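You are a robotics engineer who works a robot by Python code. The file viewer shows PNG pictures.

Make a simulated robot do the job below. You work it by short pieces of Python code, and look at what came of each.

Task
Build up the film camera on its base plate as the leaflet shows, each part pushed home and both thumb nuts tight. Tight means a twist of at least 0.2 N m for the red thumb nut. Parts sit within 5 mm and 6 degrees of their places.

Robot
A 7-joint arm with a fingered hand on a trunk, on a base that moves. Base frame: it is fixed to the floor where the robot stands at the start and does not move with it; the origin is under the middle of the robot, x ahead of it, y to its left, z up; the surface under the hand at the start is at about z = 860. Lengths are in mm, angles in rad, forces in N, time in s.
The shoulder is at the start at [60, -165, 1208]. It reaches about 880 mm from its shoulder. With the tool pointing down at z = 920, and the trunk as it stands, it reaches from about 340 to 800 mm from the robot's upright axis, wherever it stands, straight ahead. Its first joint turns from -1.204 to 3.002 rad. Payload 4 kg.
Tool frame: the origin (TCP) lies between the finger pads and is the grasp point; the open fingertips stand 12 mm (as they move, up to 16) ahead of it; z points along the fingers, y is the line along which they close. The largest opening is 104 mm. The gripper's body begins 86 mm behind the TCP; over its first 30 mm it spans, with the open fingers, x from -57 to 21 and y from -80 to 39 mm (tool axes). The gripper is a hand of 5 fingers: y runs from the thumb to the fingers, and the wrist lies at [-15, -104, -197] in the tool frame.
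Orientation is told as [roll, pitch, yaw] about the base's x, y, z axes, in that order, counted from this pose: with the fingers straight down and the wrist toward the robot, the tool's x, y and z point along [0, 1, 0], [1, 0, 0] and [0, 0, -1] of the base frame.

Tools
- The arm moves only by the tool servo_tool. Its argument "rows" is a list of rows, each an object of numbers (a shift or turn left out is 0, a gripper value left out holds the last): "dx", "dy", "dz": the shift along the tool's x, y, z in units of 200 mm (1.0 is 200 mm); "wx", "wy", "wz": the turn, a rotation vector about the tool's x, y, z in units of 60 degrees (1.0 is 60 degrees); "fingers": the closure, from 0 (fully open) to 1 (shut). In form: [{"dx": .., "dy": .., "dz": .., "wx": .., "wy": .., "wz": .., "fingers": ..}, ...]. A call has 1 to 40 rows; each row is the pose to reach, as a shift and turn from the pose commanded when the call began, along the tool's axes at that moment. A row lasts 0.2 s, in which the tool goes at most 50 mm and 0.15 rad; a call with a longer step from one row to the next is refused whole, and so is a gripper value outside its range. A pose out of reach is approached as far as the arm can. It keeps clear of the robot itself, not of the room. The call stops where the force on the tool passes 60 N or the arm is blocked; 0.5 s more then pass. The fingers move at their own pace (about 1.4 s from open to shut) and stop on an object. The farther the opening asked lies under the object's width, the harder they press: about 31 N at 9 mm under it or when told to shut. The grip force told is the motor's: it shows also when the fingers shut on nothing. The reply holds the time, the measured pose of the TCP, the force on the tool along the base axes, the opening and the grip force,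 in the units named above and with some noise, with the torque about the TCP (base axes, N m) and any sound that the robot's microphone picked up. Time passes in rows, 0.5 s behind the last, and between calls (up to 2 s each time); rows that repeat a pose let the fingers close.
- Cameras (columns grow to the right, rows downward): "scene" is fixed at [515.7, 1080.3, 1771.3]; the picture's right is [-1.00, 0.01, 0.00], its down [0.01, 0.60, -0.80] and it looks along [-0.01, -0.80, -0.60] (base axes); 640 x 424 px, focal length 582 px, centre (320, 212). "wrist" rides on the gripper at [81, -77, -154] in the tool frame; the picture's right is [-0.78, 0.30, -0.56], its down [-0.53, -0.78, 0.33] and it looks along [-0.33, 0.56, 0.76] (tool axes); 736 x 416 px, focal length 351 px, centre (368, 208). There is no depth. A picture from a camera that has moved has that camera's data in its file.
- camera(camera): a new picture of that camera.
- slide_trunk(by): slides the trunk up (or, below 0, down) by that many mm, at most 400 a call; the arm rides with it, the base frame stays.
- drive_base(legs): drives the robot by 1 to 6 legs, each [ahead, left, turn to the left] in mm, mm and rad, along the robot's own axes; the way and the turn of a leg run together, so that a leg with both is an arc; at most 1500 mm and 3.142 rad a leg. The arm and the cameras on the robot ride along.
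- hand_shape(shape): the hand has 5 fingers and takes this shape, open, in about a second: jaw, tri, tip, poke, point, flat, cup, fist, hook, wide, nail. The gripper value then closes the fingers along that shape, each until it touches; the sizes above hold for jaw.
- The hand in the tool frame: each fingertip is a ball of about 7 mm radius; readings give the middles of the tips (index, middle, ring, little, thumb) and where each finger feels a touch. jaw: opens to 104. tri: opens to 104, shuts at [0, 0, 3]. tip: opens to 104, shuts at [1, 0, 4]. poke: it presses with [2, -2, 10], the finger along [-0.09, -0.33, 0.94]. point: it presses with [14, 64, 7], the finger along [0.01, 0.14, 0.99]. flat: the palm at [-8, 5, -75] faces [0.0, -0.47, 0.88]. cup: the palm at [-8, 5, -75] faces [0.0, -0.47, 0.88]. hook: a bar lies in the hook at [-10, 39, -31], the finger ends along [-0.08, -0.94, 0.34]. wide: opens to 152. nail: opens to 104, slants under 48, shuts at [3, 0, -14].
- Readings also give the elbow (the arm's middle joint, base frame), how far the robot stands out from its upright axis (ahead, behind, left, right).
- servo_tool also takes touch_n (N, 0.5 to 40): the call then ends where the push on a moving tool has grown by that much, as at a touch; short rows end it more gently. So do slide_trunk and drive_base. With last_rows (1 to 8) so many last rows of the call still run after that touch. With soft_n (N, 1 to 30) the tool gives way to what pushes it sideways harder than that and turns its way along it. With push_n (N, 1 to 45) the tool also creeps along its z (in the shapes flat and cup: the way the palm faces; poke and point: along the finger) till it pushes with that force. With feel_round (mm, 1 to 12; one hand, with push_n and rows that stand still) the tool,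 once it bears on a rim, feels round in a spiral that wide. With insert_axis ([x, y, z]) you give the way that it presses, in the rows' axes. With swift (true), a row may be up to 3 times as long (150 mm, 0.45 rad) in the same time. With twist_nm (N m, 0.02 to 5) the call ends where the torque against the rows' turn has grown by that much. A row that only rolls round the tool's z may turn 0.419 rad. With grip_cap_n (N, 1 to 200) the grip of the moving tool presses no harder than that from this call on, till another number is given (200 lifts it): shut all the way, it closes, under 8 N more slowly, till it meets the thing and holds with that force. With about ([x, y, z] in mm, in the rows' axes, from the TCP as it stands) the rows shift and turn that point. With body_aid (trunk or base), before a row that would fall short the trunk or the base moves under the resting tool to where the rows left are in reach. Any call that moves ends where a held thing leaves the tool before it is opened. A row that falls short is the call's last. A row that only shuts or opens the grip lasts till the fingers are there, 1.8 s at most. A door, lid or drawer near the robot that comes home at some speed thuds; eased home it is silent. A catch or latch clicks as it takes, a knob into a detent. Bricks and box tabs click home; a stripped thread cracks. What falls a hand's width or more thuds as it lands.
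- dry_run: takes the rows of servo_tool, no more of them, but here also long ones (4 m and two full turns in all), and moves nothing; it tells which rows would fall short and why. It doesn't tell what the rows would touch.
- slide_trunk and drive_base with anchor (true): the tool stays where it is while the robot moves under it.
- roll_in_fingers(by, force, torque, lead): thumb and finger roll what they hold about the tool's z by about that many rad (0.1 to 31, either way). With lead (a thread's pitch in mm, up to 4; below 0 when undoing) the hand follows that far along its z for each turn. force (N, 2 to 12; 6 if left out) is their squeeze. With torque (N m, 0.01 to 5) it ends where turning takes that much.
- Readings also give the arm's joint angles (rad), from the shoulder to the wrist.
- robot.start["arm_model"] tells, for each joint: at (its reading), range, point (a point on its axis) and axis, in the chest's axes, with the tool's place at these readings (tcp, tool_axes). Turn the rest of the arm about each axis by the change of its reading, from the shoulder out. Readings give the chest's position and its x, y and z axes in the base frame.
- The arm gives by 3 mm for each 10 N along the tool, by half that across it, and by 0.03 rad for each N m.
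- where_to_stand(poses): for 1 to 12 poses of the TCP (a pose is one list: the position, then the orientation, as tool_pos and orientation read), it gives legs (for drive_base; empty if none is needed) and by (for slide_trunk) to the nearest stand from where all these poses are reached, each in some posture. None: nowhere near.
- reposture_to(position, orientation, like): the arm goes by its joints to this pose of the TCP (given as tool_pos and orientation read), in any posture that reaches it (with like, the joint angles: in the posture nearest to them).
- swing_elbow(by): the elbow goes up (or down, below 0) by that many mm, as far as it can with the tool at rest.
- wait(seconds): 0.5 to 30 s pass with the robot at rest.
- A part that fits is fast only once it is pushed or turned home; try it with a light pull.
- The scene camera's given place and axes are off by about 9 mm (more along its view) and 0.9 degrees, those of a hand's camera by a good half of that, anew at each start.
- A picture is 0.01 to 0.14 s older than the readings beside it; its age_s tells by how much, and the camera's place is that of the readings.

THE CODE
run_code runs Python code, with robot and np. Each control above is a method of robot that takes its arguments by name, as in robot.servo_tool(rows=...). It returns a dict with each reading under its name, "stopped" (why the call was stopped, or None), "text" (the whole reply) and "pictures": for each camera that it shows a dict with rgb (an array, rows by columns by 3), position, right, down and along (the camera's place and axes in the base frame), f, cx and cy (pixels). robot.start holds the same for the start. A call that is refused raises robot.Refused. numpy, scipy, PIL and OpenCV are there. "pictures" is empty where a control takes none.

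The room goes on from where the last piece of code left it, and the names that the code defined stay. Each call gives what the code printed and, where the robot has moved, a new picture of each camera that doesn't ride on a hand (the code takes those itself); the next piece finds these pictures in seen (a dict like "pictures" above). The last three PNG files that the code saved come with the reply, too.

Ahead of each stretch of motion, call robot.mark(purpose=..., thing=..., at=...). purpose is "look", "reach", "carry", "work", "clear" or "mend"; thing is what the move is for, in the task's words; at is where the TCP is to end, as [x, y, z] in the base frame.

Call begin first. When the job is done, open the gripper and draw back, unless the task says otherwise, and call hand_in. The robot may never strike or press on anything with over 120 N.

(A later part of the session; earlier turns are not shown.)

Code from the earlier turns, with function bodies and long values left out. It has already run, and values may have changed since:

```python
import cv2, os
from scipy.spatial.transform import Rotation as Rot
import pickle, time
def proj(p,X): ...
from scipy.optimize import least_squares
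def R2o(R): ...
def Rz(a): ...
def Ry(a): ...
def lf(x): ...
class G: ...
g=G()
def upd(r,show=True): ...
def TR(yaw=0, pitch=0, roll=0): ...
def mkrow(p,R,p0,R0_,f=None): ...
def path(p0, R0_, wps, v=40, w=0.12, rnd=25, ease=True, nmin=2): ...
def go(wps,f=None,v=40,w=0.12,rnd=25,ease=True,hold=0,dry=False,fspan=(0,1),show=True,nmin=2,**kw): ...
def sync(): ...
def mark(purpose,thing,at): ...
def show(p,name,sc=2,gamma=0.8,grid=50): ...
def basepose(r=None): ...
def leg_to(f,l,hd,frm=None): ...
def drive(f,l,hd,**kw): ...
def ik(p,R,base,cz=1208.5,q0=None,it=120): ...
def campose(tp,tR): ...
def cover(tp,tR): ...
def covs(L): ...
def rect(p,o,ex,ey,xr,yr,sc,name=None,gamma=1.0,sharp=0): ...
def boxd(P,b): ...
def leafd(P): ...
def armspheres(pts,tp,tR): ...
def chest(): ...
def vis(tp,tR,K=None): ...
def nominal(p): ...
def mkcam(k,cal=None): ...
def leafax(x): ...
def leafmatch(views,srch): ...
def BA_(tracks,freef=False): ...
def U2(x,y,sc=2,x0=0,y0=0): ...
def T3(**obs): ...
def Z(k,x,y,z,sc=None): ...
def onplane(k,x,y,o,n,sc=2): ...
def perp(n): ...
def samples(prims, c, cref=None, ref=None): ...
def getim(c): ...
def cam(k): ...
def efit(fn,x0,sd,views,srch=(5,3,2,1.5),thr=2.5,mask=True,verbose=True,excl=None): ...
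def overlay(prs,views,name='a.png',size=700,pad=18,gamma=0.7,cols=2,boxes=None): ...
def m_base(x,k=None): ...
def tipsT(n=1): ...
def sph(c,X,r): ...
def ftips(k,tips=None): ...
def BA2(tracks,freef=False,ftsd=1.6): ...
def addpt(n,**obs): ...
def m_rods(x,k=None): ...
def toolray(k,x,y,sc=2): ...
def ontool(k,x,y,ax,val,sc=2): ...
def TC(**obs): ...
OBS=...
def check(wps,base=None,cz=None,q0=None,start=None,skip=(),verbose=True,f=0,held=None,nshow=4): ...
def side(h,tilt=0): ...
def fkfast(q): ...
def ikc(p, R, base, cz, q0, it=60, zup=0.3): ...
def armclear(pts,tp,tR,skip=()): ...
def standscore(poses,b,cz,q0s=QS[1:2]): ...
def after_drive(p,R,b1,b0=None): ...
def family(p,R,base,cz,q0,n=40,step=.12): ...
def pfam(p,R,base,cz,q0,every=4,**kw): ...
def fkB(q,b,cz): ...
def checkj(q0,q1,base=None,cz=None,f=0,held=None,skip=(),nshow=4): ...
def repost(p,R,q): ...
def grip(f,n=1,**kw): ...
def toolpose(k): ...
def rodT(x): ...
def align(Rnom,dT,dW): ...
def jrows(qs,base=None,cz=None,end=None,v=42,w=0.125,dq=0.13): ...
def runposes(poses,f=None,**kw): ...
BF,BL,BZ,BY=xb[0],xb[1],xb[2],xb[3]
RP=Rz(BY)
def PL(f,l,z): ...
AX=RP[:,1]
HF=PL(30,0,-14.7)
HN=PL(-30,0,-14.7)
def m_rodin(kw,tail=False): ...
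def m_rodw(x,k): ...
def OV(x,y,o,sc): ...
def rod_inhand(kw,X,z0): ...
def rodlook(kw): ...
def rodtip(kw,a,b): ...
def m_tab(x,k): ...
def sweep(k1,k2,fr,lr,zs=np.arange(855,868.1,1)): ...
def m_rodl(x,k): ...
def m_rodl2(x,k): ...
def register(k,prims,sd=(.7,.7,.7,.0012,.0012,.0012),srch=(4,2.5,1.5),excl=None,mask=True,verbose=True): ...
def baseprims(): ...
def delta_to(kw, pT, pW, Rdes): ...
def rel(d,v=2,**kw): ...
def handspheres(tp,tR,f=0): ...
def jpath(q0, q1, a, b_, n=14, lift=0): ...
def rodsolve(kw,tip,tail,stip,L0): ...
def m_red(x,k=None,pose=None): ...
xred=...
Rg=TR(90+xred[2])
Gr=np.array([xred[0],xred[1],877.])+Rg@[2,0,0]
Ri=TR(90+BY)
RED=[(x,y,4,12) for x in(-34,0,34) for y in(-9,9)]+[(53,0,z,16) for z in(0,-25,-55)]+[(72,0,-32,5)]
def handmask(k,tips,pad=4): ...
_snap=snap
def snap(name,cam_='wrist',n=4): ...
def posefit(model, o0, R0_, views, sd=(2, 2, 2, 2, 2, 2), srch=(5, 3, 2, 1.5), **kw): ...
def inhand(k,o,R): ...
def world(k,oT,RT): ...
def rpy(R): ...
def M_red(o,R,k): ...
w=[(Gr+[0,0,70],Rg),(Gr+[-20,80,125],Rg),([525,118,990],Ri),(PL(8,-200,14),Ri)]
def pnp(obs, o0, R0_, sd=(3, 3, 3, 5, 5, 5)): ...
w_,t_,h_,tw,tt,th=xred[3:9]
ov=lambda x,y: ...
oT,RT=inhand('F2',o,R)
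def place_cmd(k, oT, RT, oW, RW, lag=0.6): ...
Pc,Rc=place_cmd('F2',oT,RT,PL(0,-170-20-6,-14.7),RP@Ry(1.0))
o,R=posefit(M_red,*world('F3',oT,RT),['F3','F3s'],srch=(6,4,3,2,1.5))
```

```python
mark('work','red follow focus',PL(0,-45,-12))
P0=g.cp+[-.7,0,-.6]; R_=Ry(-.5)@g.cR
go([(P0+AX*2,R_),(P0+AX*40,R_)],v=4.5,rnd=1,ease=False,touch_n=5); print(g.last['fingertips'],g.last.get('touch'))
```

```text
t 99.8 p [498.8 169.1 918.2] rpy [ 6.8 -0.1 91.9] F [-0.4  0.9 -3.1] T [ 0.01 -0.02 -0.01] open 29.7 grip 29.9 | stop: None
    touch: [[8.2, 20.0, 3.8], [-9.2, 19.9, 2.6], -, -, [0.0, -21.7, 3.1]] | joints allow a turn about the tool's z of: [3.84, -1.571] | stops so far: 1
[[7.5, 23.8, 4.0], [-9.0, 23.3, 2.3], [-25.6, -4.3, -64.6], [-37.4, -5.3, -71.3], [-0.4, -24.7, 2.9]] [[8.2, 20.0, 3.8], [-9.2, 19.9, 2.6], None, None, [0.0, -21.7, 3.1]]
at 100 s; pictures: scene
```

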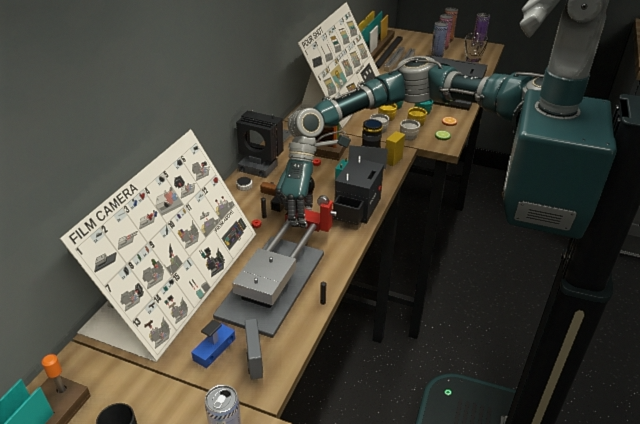

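```python
P0=g.cp.copy()
go((P0+AX*112,None),v=6,ease=False,touch_n=8); print(g.last['fingertips'],g.last.get('touch'))
# the blue lens support
print(T3(B1=(597,307),B2=(590,97)),T3(B1=(531,290),B2=(512,65)))
for n,o_ in dict(a=dict(B1=(548,262),S0=(703,990)),b=dict(B1=(619,277),S0=(668,968)),c=dict(B1=(557,120),S0=(615,1077)),pad1=dict(B1=(597,115),S0=(634,1007)),pad2=dict(B1=(594,175),S0=(667,975))).items(): print(n,T3(**o_))
```

```text
t 105.1 p [498.6 277.4 918.7] rpy [ 6.8 -0.3 91.8] F [-0.1 -4.8 -1.7] T [ 0.19 -0.07 -0.03] open 29.0 grip 30.0 | stop: stopped in row 19: the force on the tool changed by as much as was asked; the commanded pose now lies on the row's line, as far along as the tool got
    touch: [[8.8, 19.4, 3.8], [-7.5, 18.9, 3.9], -, -, [0.0, -21.4, 3.4]] | joints allow a turn about the tool's z of: [2.967, -0.873] | stops so far: 1 | stopped in row 19: the force on the tool changed by as much as was asked; the commanded pose now lies on the row's line, as far along as the tool got
[[8.9, 23.1, 4.3], [-8.4, 23.5, 3.4], [-25.6, -4.3, -64.6], [-37.4, -5.3, -71.3], [0.4, -26.1, 3.5]] [[8.8, 19.4, 3.8], [-7.5, 18.9, 3.9], None, None, [0.0, -21.4, 3.4]]
(array([524.5, 505.2, 888.2]), [5.8, 5.6]) (array([491.4, 513.4, 882.7]), [1.7, 1.7])
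a (array([497.6, 525.6, 887.9]), [0.1, 0.3])
b (array([530.3, 519.6, 892.1]), [0.3, 1.3])
c (array([514.1, 610.1, 887. ]), [0.1, 0.6])
pad1 (array([514.5, 582.3, 925.7]), [0.2, 0.7])
pad2 (array([508.7, 550. , 924.1]), [0.1, 0.4])
at 105 s; pictures: scene
```

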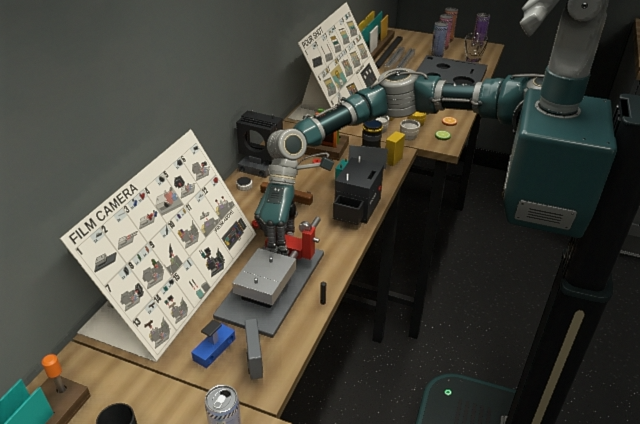

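```python
mark('clear','red follow focus',g.p+[0,-8,90])
go((g.cp-AX*8,None),v=5,ease=False); grip(0.55)
def m_blue(x,k=None,pose=None):
    f,l,yaw,w,t,h,pw,pt_,pz,pk=x[:10]; R=Rz(yaw); o=np.array([f,l,860+h/2])
    if pose is not None: o,R=pose
    P=[('box',o,R,[-w/2,-t/2,-h/2],[w/2,t/2,h/2]),('box',o,R,[-pw/2,-pt_/2,pz-h/2-pk],[pw/2,pt_/2,pz-h/2])]
    s=np.sign((cam(k)['position']-o)@R[:,1]); P+=[('circ',o+R@[a,s*t/2,0],R[:,1],7.8) for a in(-30,30)]
    return P
xblue=efit(m_blue,[522,564,79,88,35,26,34,22,65,3],[3,3,3,2,2,2,2,2,2,1],['B1','B2','S0'],srch=(4,3,2,1.5))
overlay(lambda k:m_blue(xblue,k),['B1','S0'],size=800)
```

```text
t 105.8 p [496.4 272.6 919. ] rpy [ 6.9 -0.2 91.8] F [ 1.5  1.2 -3. ] T [-0.01 -0.06 -0.07] open 29.0 grip 30.2 | stop: None
    touch: [[9.8, 19.6, 4.3], [-10.1, 19.5, 4.2], -, -, [-0.5, -21.1, 3.2]] | joints allow a turn about the tool's z of: [2.967, -0.873] | stops so far: 1
t 108.1 p [497.9 271.6 919.3] rpy [ 6.9 -0.1 91.9] F [-0.3  0.3  0.3] T [ 0.01 -0.01  0.01] open 46.3 grip 0.0 | stop: None
    mean force: [0.13, 0.01, -0.83] | joints allow a turn about the tool's z of: [2.967, -0.873] | stops so far: 1
fit [523.59, 565.12, 79.47, 86.91, 35.48, 24.82, 36.82, 24.57, 63.46, 0.97] 
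 +- [0.14, 0.2, 0.22, 0.54, 0.23, 0.34, 0.74, 0.41, 0.37, 0.67] {'B1': 235, 'B2': 109, 'S0': 246} rms 0.66
at 108 s; pictures: scene, a.png
```

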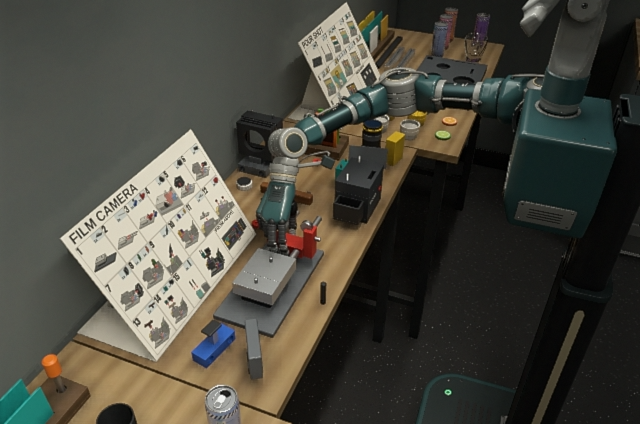

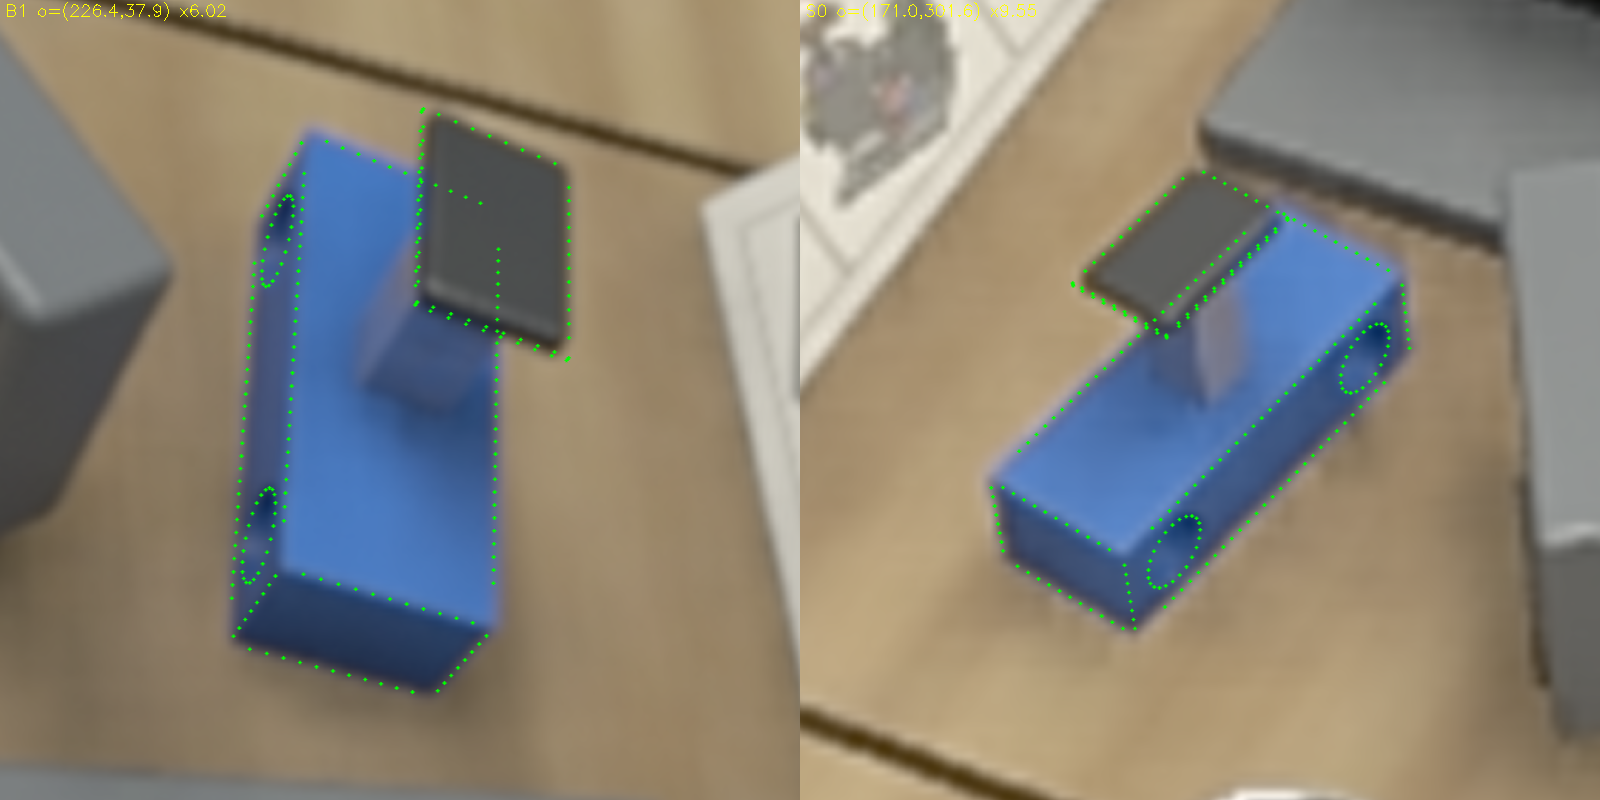

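```python
OBS['redP']=([420,250,903],[542,325,928]); OBS['tower']=([420,256,903],[462,320,992]); OBS['blue']=([498,517,860],[549,613,925]); OBS['mon']=([395,525,860],[465,630,935])
Gb=np.array([xblue[0],xblue[1],878.]); Rb_=TR(xblue[2])
pinP=PL(-44-22-12,-20,-14.7+36)
poses=[(Gb,Rb_),(PL(0,-195,-10),TR(0)),(PL(0,-58,-10),TR(0)),([736,38,875],TR(0,0)),(pinP,TR(0,90)),(pinP,TR(0,55)),([736,38,875],TR(0,-35))]
res=[]; t0=time.time()
for bf in(-90,-30,30):
  for bl in(220,300,380):
    for hd in(0,15,30):
        o=standscore(poses,[bf,bl,hd],1200,q0s=[np.array([1.6,.5,-1.8,1.6,1.,-1.2,1.2]),np.array([1.0,1.0,-1.2,2.,0,-.8,1.5])]); res.append((round(min(a[0] for a in o[:4]),2),bf,bl,hd,[round(a[0],2) for a in o],[round(a[1][0]) for a in o]))
for r in sorted(res)[::-1][:16]: print(str(r).replace('np.float64',''))
print(time.time()-t0)
```

```text
((0.45), -30, 380, 0, [(0.55), (0.5), (0.45), (0.5), (0.54), (0.15), (-3.04)], [23, 37, -1, 1, 23, 66, -1])
((0.44), -90, 300, 15, [(0.6), (0.53), (0.56), (0.44), (0.5), (0.26), (-3.25)], [23, 37, -1, 1, 23, 66, -1])
((0.43), -90, 300, 30, [(0.83), (0.43), (0.43), (0.73), (0.45), (0.15), (-2.52)], [23, 37, -1, 1, 23, 66, -1])
((0.41), -90, 220, 30, [(0.75), (0.41), (0.51), (0.87), (0.47), (0.28), (-1.96)], [23, 37, -1, 1, 23, 66, -1])
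((0.39), -90, 380, 30, [(0.84), (0.52), (0.41), (0.39), (0.41), (0.1), (-3.19)], [23, 37, -1, 1, 23, 66, -1])
((0.32), -30, 300, 15, [(0.69), (0.32), (0.36), (0.91), (0.5), (0.15), (-1.33)], [23, 37, -1, 1, 23, 66, -1])
((0.32), -30, 220, 15, [(0.44), (0.32), (0.46), (0.87), (0.51), (0.3), (-1.1)], [23, 37, -1, 1, 23, 66, -1])
((0.31), -30, 380, 15, [(0.77), (0.39), (0.31), (0.82), (0.47), (0.06), (-1.72)], [23, 37, -1, 1, 23, 66, -1])
((0.31), -30, 300, 0, [(0.31), (0.45), (0.51), (0.73), (0.55), (0.25), (-2.54)], [23, 37, -1, 1, 23, 66, -1])
((0.28), -90, 220, 15, [(0.28), (0.53), (0.66), (0.61), (0.5), (0.4), (-2.83)], [23, 37, -1, 1, 23, 66, -1])
((0.25), 30, 380, 0, [(0.61), (0.3), (0.25), (0.87), (0.49), (0.05), (-1.16)], [23, 37, -1, 1, 23, 66, -1])
((0.25), 30, 300, 0, [(0.39), (0.25), (0.31), (0.82), (0.56), (0.15), (-0.71)], [23, 37, -1, 1, 23, 66, -1])
((0.22), -30, 300, 30, [(0.78), (0.23), (0.22), (1.14), (0.46), (0.06), (-0.69)], [23, 37, -1, 1, 23, 66, -1])
((0.21), -30, 380, 30, [(0.8), (0.33), (0.21), (0.96), (0.41), (-0.28), (-1.56)], [23, 37, -1, 1, 23, 66, -1])
((0.2), -30, 220, 30, [(0.78), (0.2), (0.31), (1.07), (0.48), (0.19), (-0.53)], [23, 37, -1, 1, 23, 66, -1])
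((0.14), 30, 220, 0, [(0.14), (0.26), (0.43), (0.79), (0.57), (0.32), (-0.44)], [23, 37, -1, 1, 23, 66, -1])
12.074384450912476
at 108 s; pictures: none, as the robot has not moved
```

```python
sync()
mark('reach','blue lens support',Gb)
go([(g.cp+[3,-1,45],None),([545,300,1020],TR(78))],f=0.0,fspan=(.4,1),v=36)
drive(-70,300,8)
w=[(Gb+[0,-5,110],Rb_),(Gb+[0,0,70],Rb_)]; check(w+[(Gb,Rb_)],skip=('blue',))
go(w,v=36); snap('U1'); register('U1',baseprims())
xblue=efit(m_blue,xblue,[2,2,2,1,1,1,2,2,2,1],['B1','U1','S0'],srch=(3,2,1.5))
overlay(lambda k:m_blue(xblue,k)[:1]+m_blue(xblue,k)[2:],['U1'],size=900); show(g.pics['U1'],'b.png')
```

```text
t 109.9 p [ 545.3  300.  1018.8] rpy [-0.2  0.1 77.9] F [-0.5 -0.2 -0.2] T [-0.01 -0.    0.  ] open 96.8 grip 0.0 | stop: None
    joints allow a turn about the tool's z of: [2.443, -0.873] | stops so far: 1
t 112.2 p [ 501.5  541.4 1018.3] rpy [-0.1  0.1 83.3] F [ 0.   0.4 -0.2] T [ 0.01 -0.01  0.03] open 96.3 grip 0.1 | stop: None
    stops so far: 1
base [-69.8 306.1   7.7]
ik err 0.000 margin (0.45, 2) q [ 1.37  0.05 -1.67  0.92  1.78 -0.77 -0.52] elbow [ 340.  203. 1144.]
    arm [('mon', 46, 22, 0.88), ('block', 50, 22, 0.88), ('tower', 70, 12, 0.88), ('plate', 79, 22, 0.88)]
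    hand [('plate', 2, 52, 0.88), ('table', 6, 0, 0.88), ('mon', 34, 57, 0.75), ('block', 51, 52, 0.38)]
t 113.6 p [524.9 565.8 946.4] rpy [ 0.  -0.1 79.4] F [-0.1 -0.4 -1.1] T [0. 0. 0.] open 96.3 grip 0.0 | stop: None
    joints allow a turn about the tool's z of: [2.094, -0.524] | stops so far: 1
registered U1 [ 0.    0.47 -0.02] [ 0.01 -0.   -0.02]
fit [523.75, 565.72, 79.46, 87.88, 35.83, 24.8, 36.51, 24.87, 63.57, 0.52] 
 +- [0.14, 0.13, 0.17, 0.31, 0.23, 0.33, 0.41, 0.27, 0.31, 0.52] {'B1': 235, 'U1': 211, 'S0': 250} rms 0.65
at 115 s; pictures: scene, a.png, b.png
```

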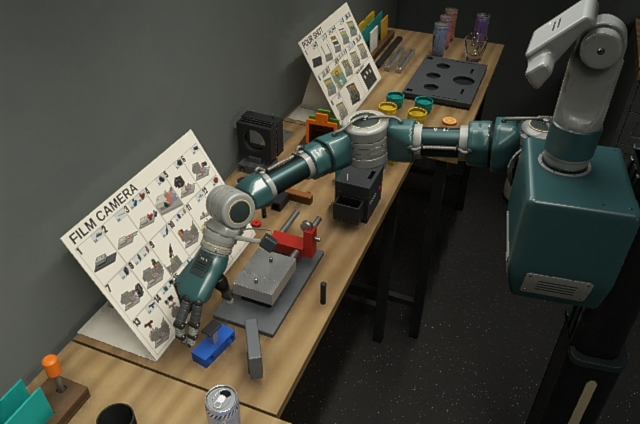

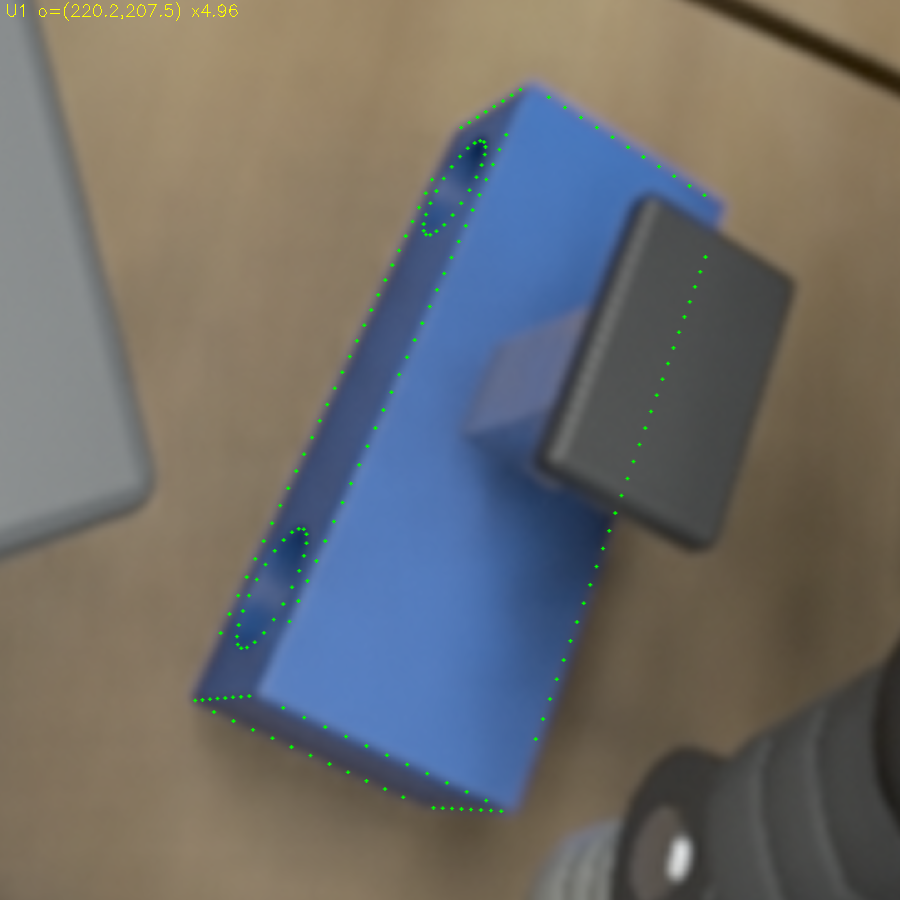

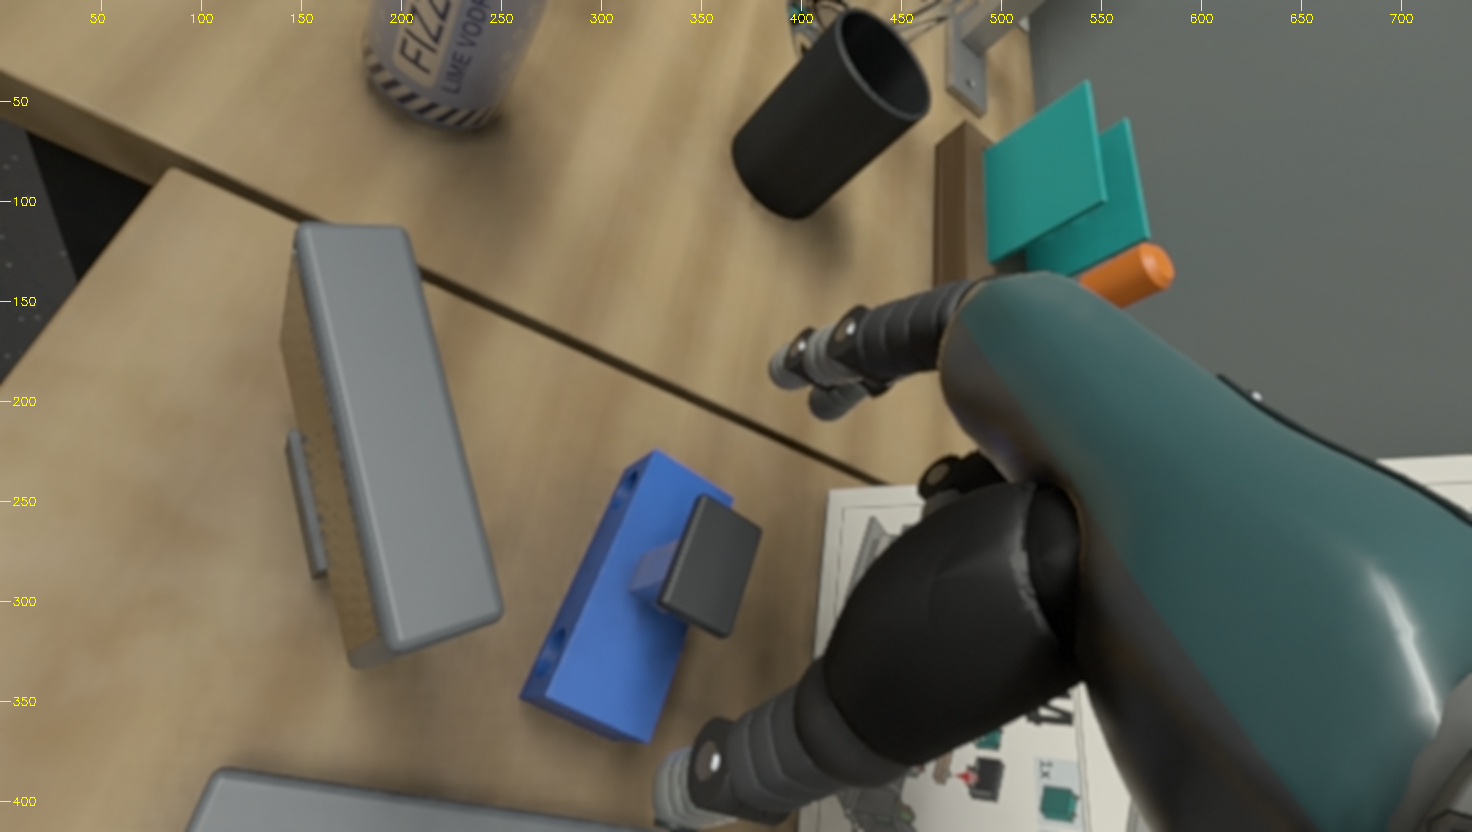

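```python
print(g.last['fingertips'])
Gb=np.array([xblue[0],xblue[1],878.]); Rb_=TR(xblue[2]); tp,tR=toolpose('U1'); g.cp=g.cp+0.5*(tp-g.cp)
go((Gb,Rb_),v=20,touch_n=8)
r=grip(1.0,grip_cap_n=24); print(r['fingertips'])
oT,RT=g.R.T@(np.array([xblue[0],xblue[1],860+12.4])-g.p),g.R.T@Rz(xblue[2]); print(oT)
BLUE=[(x,y,5,12) for x in(-7,7) for y in(-33,0,33)]
Ri=TR(BY); w=[(Gb+[0,0,90],Rb_),([545,400,1050],TR(45)),([520,190,1040],TR(5)),(PL(0,-196,30),Ri),(PL(0,-196,-6),Ri)]
check(w,f=.15,held=BLUE,skip=('blue',));
```

```text
[[9.1, 58.5, 2.2], [-9.4, 58.4, 4.3], [-24.9, -7.1, -54.4], [-37.1, -7.8, -61.4], [0.2, -59.5, 0.8]]
t 120.0 p [524.4 567.  878.7] rpy [-0.  -0.2 79.4] F [0.7 0.5 0.4] T [ 0.03 -0.03  0.  ] open 96.3 grip 0.1 | stop: None
    joints allow a turn about the tool's z of: [1.92, -0.349] | stops so far: 1
t 121.3 p [524.1 566.8 878.6] rpy [ 0.  -0.1 79.4] F [-0.6 -0.1 -0.1] T [ 0.01 -0.01  0.02] open 85.3 grip 23.9 | stop: None
    mean force: [0.12, 0.11, -0.04] | touch: [[8.7, 43.9, 1.1], [-8.8, 44.2, 4.0], -, -, [-0.2, -44.4, -1.4]] | joints allow a turn about the tool's z of: [1.92, -0.349] | stops so far: 1
[[8.4, 48.4, 3.4], [-9.3, 49.3, 4.3], [-25.0, -6.8, -56.0], [-36.4, -8.4, -63.4], [-0.4, -50.0, 3.7]]
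[ 0.14694299 -1.18336668  6.19764566]
ik err 0.000 margin (0.46, 2) q [ 1.68  1.15 -2.02  1.98  0.82 -0.95  1.29] elbow [ 206. -123. 1229.]
    arm [('studs', 38, 22, 0.96), ('body', 40, 22, 0.96), ('mon', 54, 22, 0.0), ('block', 57, 22, 0.0)]
    hand [('rodF', 13, 1, 0.96), ('plate', 15, 52, 0.0), ('table', 17, 0, 0.0), ('pocket', 18, 52, 0.93)]
    held [('rodN', 7, 3, 0.96), ('rodF', 7, 5, 0.96), ('table', 12, 0, 0.0), ('pocket', 12, 0, 0.93)]
at 121 s; pictures: scene
```

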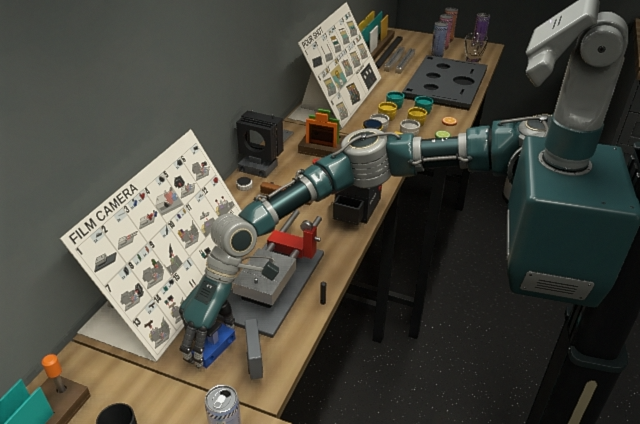

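```python
mark('carry','blue lens support',PL(0,-58,-9))
w[-1]=(PL(0,-196,-8.5),Ri); go(w,v=42,w=.13); del OBS['blue']
def M_blue(o,R,k): return m_blue(xblue,k,(o,R))[:1]+m_blue(xblue,k,(o,R))[2:]+[('line',o+R@[a,b_,51],o+R@[c_,d_,51]) for a,b_,c_,d_ in((-18,-12.2,18,-12.2),(-18,12.2,18,12.2),(-18,-12.2,-18,12.2),(18,-12.2,18,12.2))]
snap('U2'); snap('U2s','scene',10); print(g.last['fingertips'],g.q.round(2)); register('U2',baseprims())
o,R=posefit(M_blue,*world('U2',oT,RT),['U2','U2s'],srch=(6,4,3,2,1.5)); oT,RT=inhand('U2',o,R); print(oT.round(1),rpy(R),(o-PL(0,-188,-14.7)).round(1),g.cp-toolpose('U2')[0])
overlay(lambda k:M_blue(o,R,k)+[('sil',H-AX*170,H-AX*100,7.6) for H in(HF,HN)],['U2','U2s'],size=850)
```

```text
t 126.0 p [497.8 129.1 923.1] rpy [ 0.1 -0.1  0. ] F [-0.4 -0.2 -1.5] T [-0.03  0.03 -0.01] open 84.7 grip 23.9 | stop: None
    touch: [[8.4, 45.2, 2.7], [-7.5, 44.5, 4.0], -, -, [0.0, -43.6, -0.1]] | joints allow a turn about the tool's z of: [2.094, -0.524] | stops so far: 1
[[8.4, 48.4, 3.4], [-7.5, 49.6, 4.2], [-25.5, -5.4, -66.3], [-36.7, -4.5, -70.1], [0.1, -47.8, 3.1]] [ 1.73  1.13 -2.06  2.    0.82 -0.96  1.32]
registered U2 [-1.1  -0.01 -0.45] [-0.01  0.01 -0.  ]
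fit [2.43, -0.28, 0.07, -0.8, -0.5, 0.51] 
 +- [0.28, 0.23, 0.47, 0.27, 0.33, 0.24] {'U2': 140, 'U2s': 218} rms 0.63
[-0.1  1.2  6.1] [-0.74 -0.39  0.59] [-0.1 -8.9  1. ] [ 1.31933684  0.77366228 -0.9038451 ]
at 126 s; pictures: scene, a.png
```

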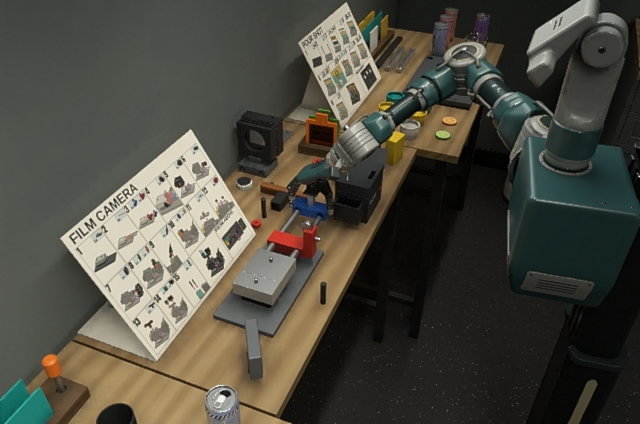

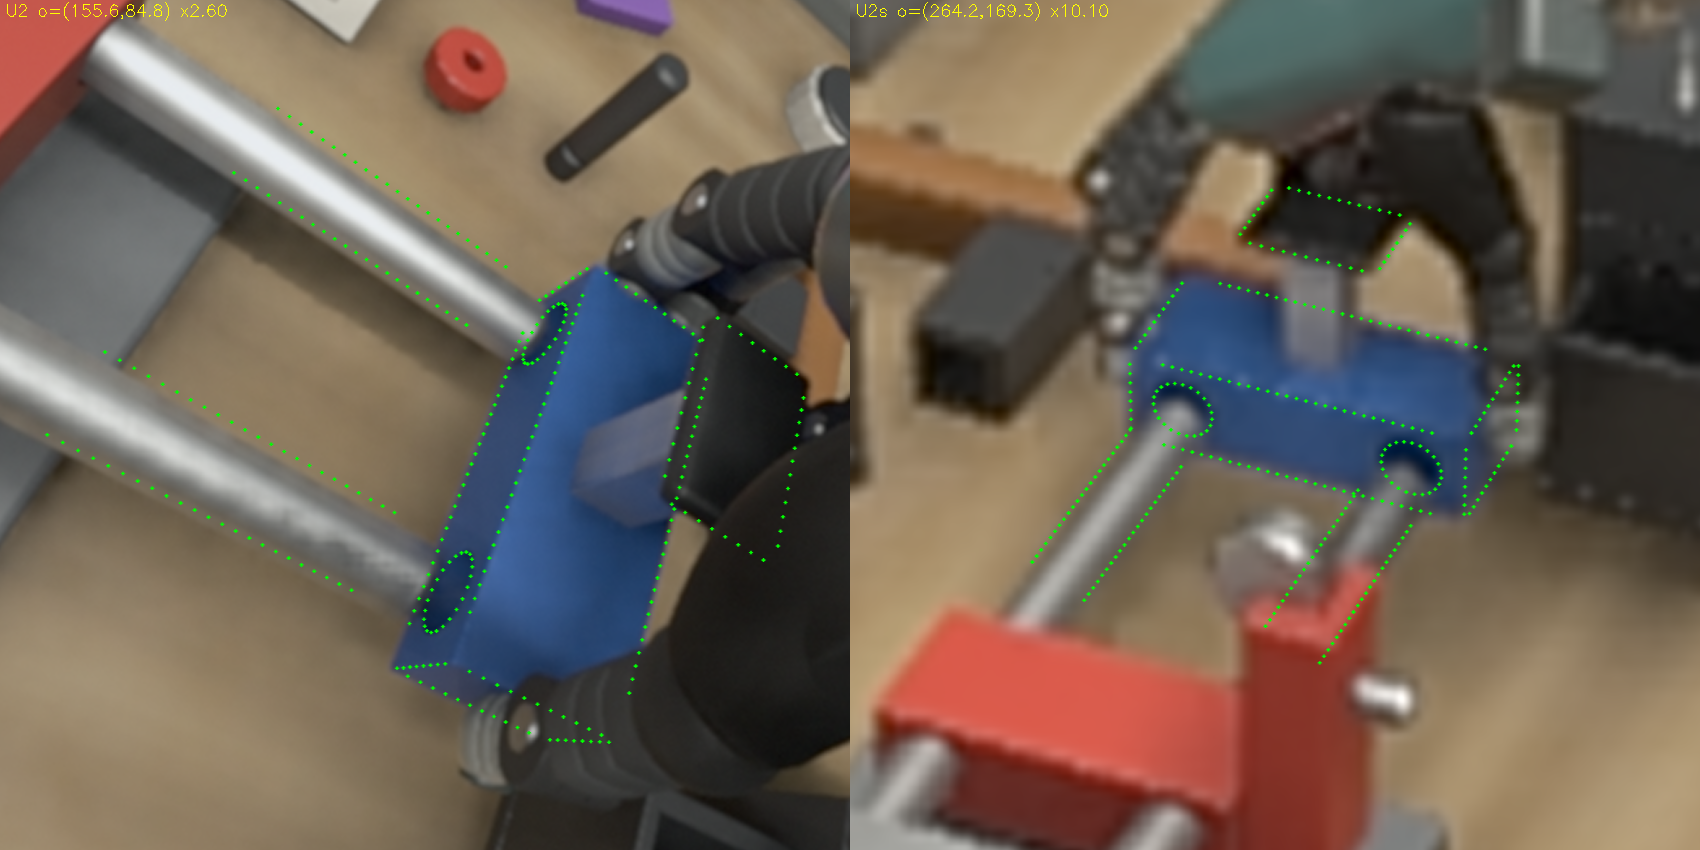

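```python
mark('work','blue lens support',PL(0,-58,-9))
P0=g.cp+[-.5,0,-.5]; R_=(RP@R.T)@g.cR
go([(P0+AX*3,R_),(P0+AX*96,R_)],v=5,rnd=1,ease=False,touch_n=6); print(g.last['fingertips'],g.last.get('touch'))
```

```text
t 127.4 p [498.5 136.2 923.8] rpy [ 0.5  0.3 -0.7] F [ 0.1 -1.2 -1.1] T [-0.04  0.02  0.09] open 84.4 grip 23.8 | stop: stopped in row 4: the force on the tool changed by as much as was asked; the commanded pose now lies on the row's line, as far along as the tool got
    touch: [[9.3, 45.0, 2.9], [-9.3, 43.9, 4.4], -, -, [0.5, -43.1, -0.5]] | joints allow a turn about the tool's z of: [2.094, -0.698] | stops so far: 1 | stopped in row 4: the force on the tool changed by as much as was asked; the commanded pose now lies on the row's line, as far along as the tool got
[[8.7, 48.1, 4.5], [-8.7, 49.1, 3.8], [-24.7, -4.2, -65.4], [-36.7, -4.5, -70.1], [0.1, -47.8, 3.1]] [[9.3, 45.0, 2.9], [-9.3, 43.9, 4.4], None, None, [0.5, -43.1, -0.5]]
at 127 s; pictures: scene
```

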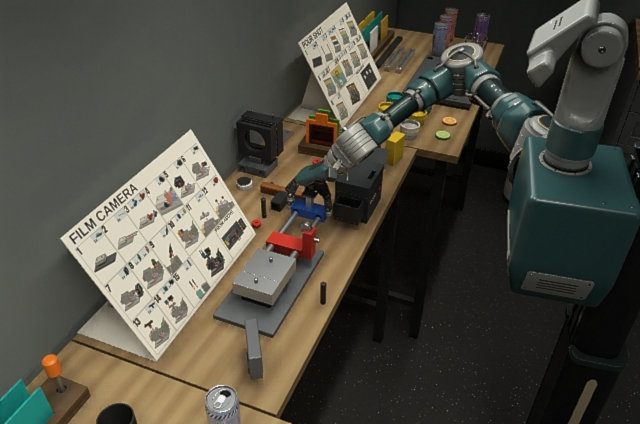

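```python
snap('U3'); snap('U3s','scene',12); register('U3',baseprims())
o,R=posefit(M_blue,*world('U3',oT,RT),['U3','U3s'],srch=(3,2,1.5)); print(rpy(R),(o-PL(0,-188,-14.7)).round(1))
def m_r2(x,k): return [('sil',HF+[x[0],-165,x[1]],HF-AX*(80 if k in('U2','U3') else 90),7.65),('sil',HN+[x[2],-165,x[3]],HN-AX*(80 if k in('U2','U3') else 130),7.65)]
x=efit(m_r2,[0,0,0,0],[2,2,2,2],['U2','U3','U2s','U3s'],srch=(3,2,1.5),thr=1.5)
overlay(lambda k:M_blue(o,R,k)+m_r2(x,k),['U3','U3s'],size=850,boxes={'U3':(260,170,440,350),'U3s':(280,185,335,240)})
```

```text
registered U3 [-0.68  0.2  -0.19] [ 0.01  0.02 -0.05]
fit [-0.34, -0.19, 0.56, -1.03, -0.07, -0.48] 
 +- [0.28, 0.24, 0.51, 0.29, 0.37, 0.25] {'U3': 131, 'U3s': 216} rms 0.70
[-1.25 -0.07 -0.64] [ 0.5 -1.4  1.6]
fit [-1.92, -2.09, -1.36, -3.2] 
 +- [1.62, 2.37, 0.76, 2.43] {'U2': 84, 'U3': 108, 'U2s': 57, 'U3s': 60} rms 0.92
at 127 s; pictures: a.png
```

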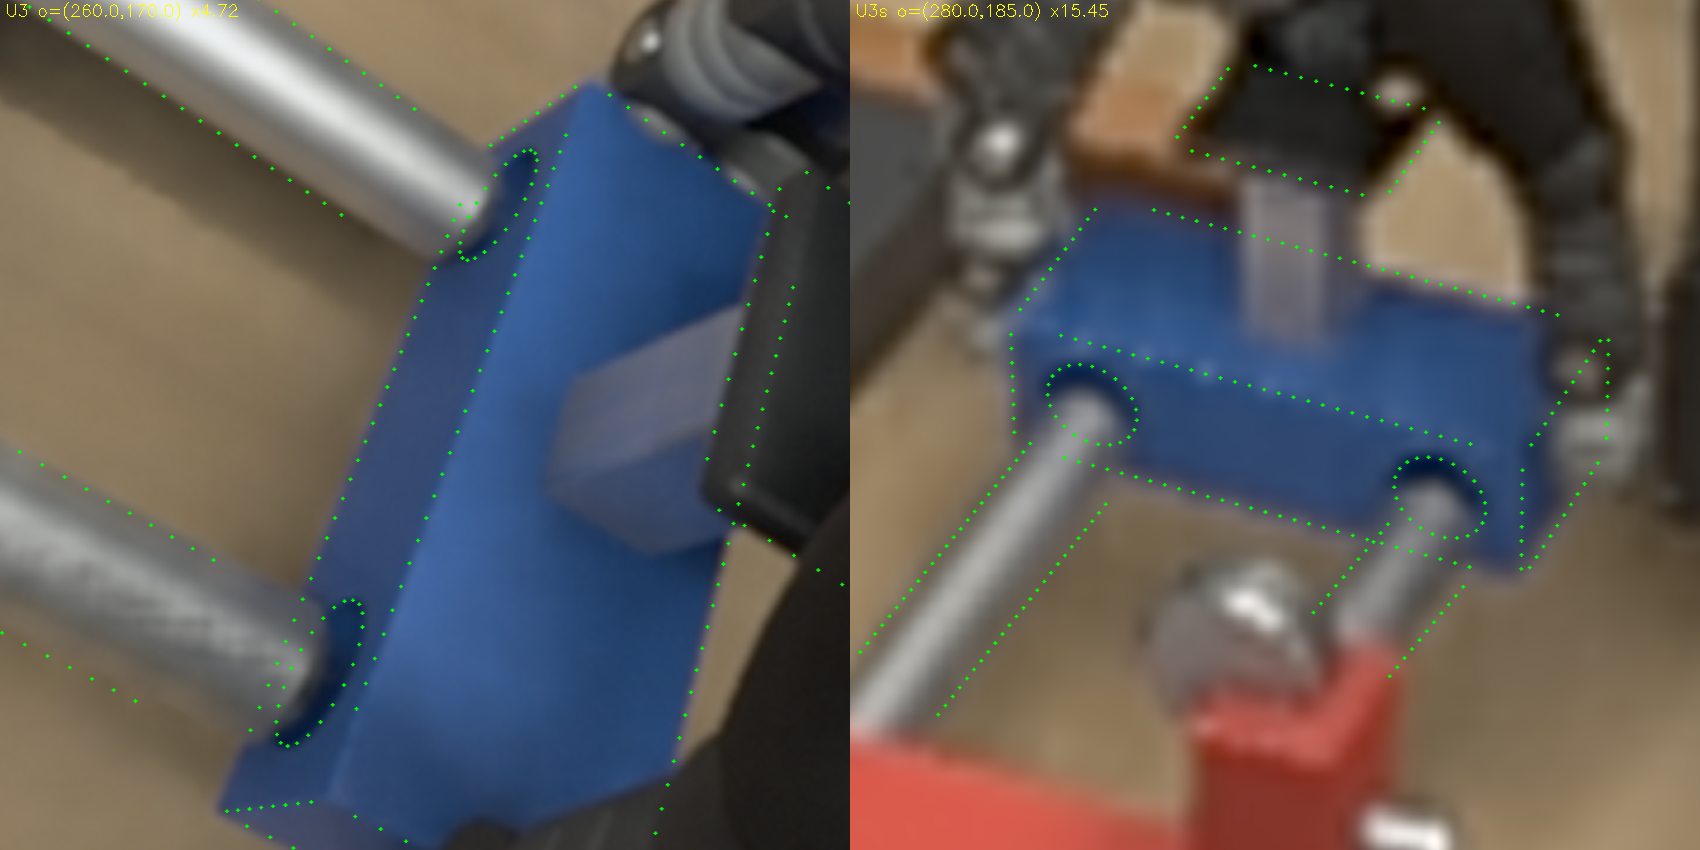

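```python
P0=g.cp+[-.5,-1,-3.2]
go([(P0,None),(P0+AX*90,None)],v=4.5,rnd=1,ease=False,touch_n=6); print(g.last['fingertips'],g.last.get('touch'))
```

```text
t 132.3 p [496.5 226.2 920.1] rpy [ 0.6  0.2 -0.8] F [-0.2 -0.4 -1.5] T [ 0.02 -0.   -0.01] open 84.7 grip 24.4 | stop: None
    touch: [[9.1, 45.2, 2.9], [-8.5, 44.6, 4.4], -, -, [-0.1, -43.3, 0.2]] | joints allow a turn about the tool's z of: [1.92, -0.698] | stops so far: 1
[[9.6, 48.8, 3.5], [-8.7, 49.1, 3.8], [-24.7, -4.2, -65.4], [-36.7, -4.5, -70.1], [0.1, -47.8, 3.1]] [[9.1, 45.2, 2.9], [-8.5, 44.6, 4.4], None, None, [-0.1, -43.3, 0.2]]
at 132 s; pictures: scene
```

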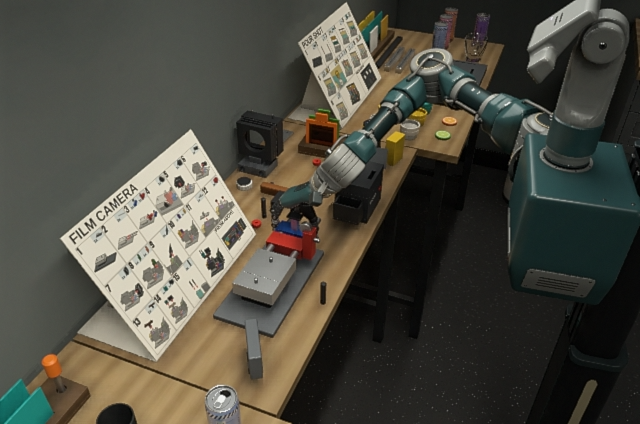

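```python
P0=g.cp.copy()
go([(P0+AX*10+[.3,0,.6],None),(P0+AX*54+[.5,0,1],None)],v=4.5,rnd=1,ease=False,touch_n=15,grip_cap_n=30); print(g.last['fingertips'],g.last.get('touch'))
snap('U4'); snap('U4s','scene',12); register('U4',baseprims())
OR=PL(0,-20,-14.7); OBL=PL(0,-58,-14.7)
overlay(lambda k:M_blue(OBL,RP,k)[:1]+m_red(xred,k,(OR,RP))[:3],['U4','U4s'],size=850)
```

```text
t 135.7 p [498.5 270.  919.9] rpy [ 0.3  0.3 -1. ] F [ 0.8 -5.7  0.3] T [ 0.   -0.03  0.19] open 81.6 grip 29.6 | stop: stopped in row 13: the force on the tool changed by as much as was asked; the commanded pose now lies on the row's line, as far along as the tool got
    touch: [[7.8, 43.5, 3.8], [-9.8, 44.7, 3.7], -, -, [-1.9, -44.2, 1.1]] | joints allow a turn about the tool's z of: [1.92, -0.873] | stops so far: 1 | stopped in row 13: the force on the tool changed by as much as was asked; the commanded pose now lies on the row's line, as far along as the tool got
[[8.4, 45.8, 3.7], [-10.7, 46.6, 4.0], [-26.2, -3.9, -66.4], [-36.7, -4.5, -70.1], [-1.3, -46.3, 2.9]] [[7.8, 43.5, 3.8], [-9.8, 44.7, 3.7], None, None, [-1.9, -44.2, 1.1]]
registered U4 [-0.54  0.41  0.05] [ 0.03  0.19 -0.05]
at 136 s; pictures: scene, a.png
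```

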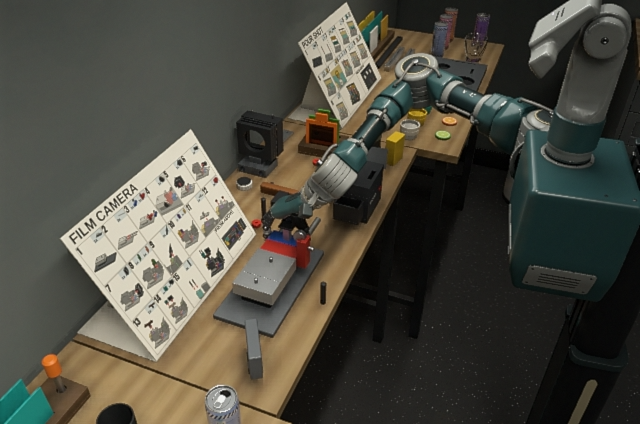

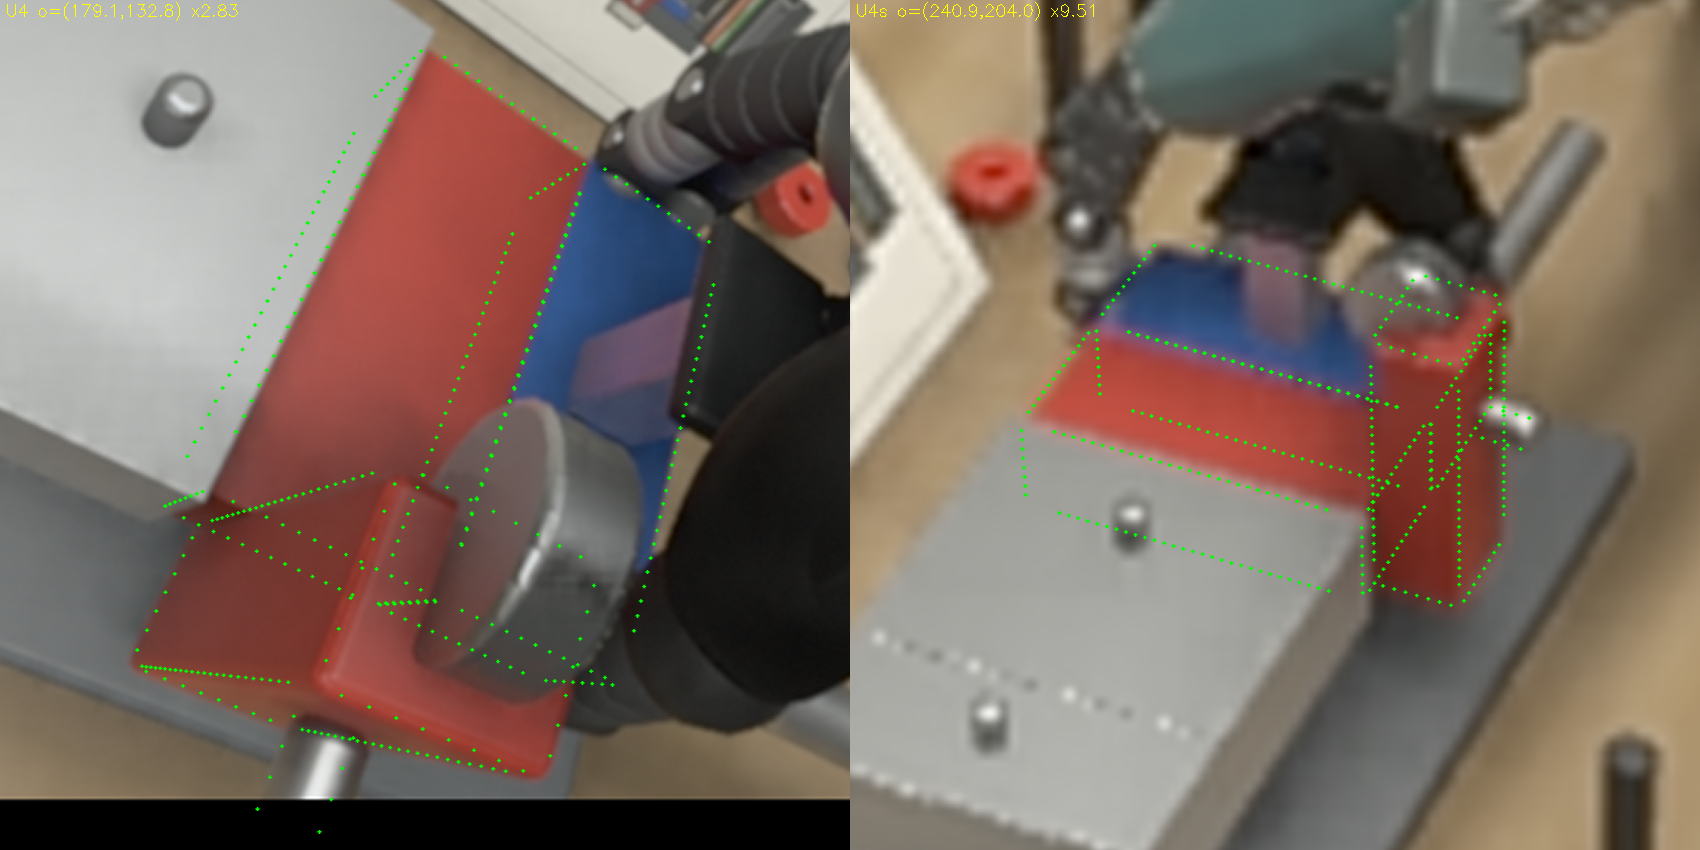

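```python
def m_knob(x,k): return [('cyl',[x[0],x[1],860],[x[0],x[1],x[2]],x[3]),('circ',[x[0],x[1],x[2]+x[5]],[0,0,1],x[4])]
xk=efit(m_knob,[736,38,877,21,17,1.5],[3,3,3,3,3,1],['A1','A2','S0','W0'],srch=(3,2,1.5),mask=False)
overlay(lambda k:m_knob(xk,k),['A1','A2','S0','W0'],size=500,pad=10)
print('back edge',Z('A1',470,0,860),Z('A1',600,160,860),Z('A2',640,262,860),Z('A2',790,440,860),Z('W0',560,215,860),Z('W0',750,470,860))
# the pin, in the red part's frame, from the views of it on the bench and in the hand
poses_red={'W0':None,'A1':None,'F1':None}
def m_pin(x,k):
    R=Rz(xred[2]); o=np.array([xred[0],xred[1],860+xred[5]/2]); f0=-xred[3]/2-xred[6]
    return [('sil',o+R@[f0,x[0],x[1]],o+R@[f0-x[2],x[0],x[1]],x[3]),('circ',o+R@[f0-x[2],x[0],x[1]],R[:,0],x[3])]
xp=efit(m_pin,[0,38,13,4],[2,3,2,1],['W0','A1','F1','S0'],srch=(3,2,1.5))
overlay(lambda k:m_pin(xp,k),['W0','A1','F1','S0'],'b.png',size=450,pad=12)
```

```text
fit [736.73, 36.47, 878.7, 19.67, 19.63, 0.06] 
 +- [0.22, 0.17, 0.33, 0.15, 0.18, 0.37] {'A1': 155, 'A2': 155, 'S0': 157, 'W0': 111} rms 0.67
back edge [828.2 159.5 860. ] [ 8.144e+02 -4.000e-01  8.600e+02] [805.6 205.1 860. ] [806.4  27.4 860. ] [ 801.4 -122.   860. ] [ 796.6 -348.3  860. ]
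fit [-2.14, 38.88, 13.25, 3.56] 
 +- [0.38, 0.83, 0.18, 0.21] {'W0': 21, 'A1': 18, 'F1': 24, 'S0': 24} rms 0.81
at 136 s; pictures: a.png, b.png
```

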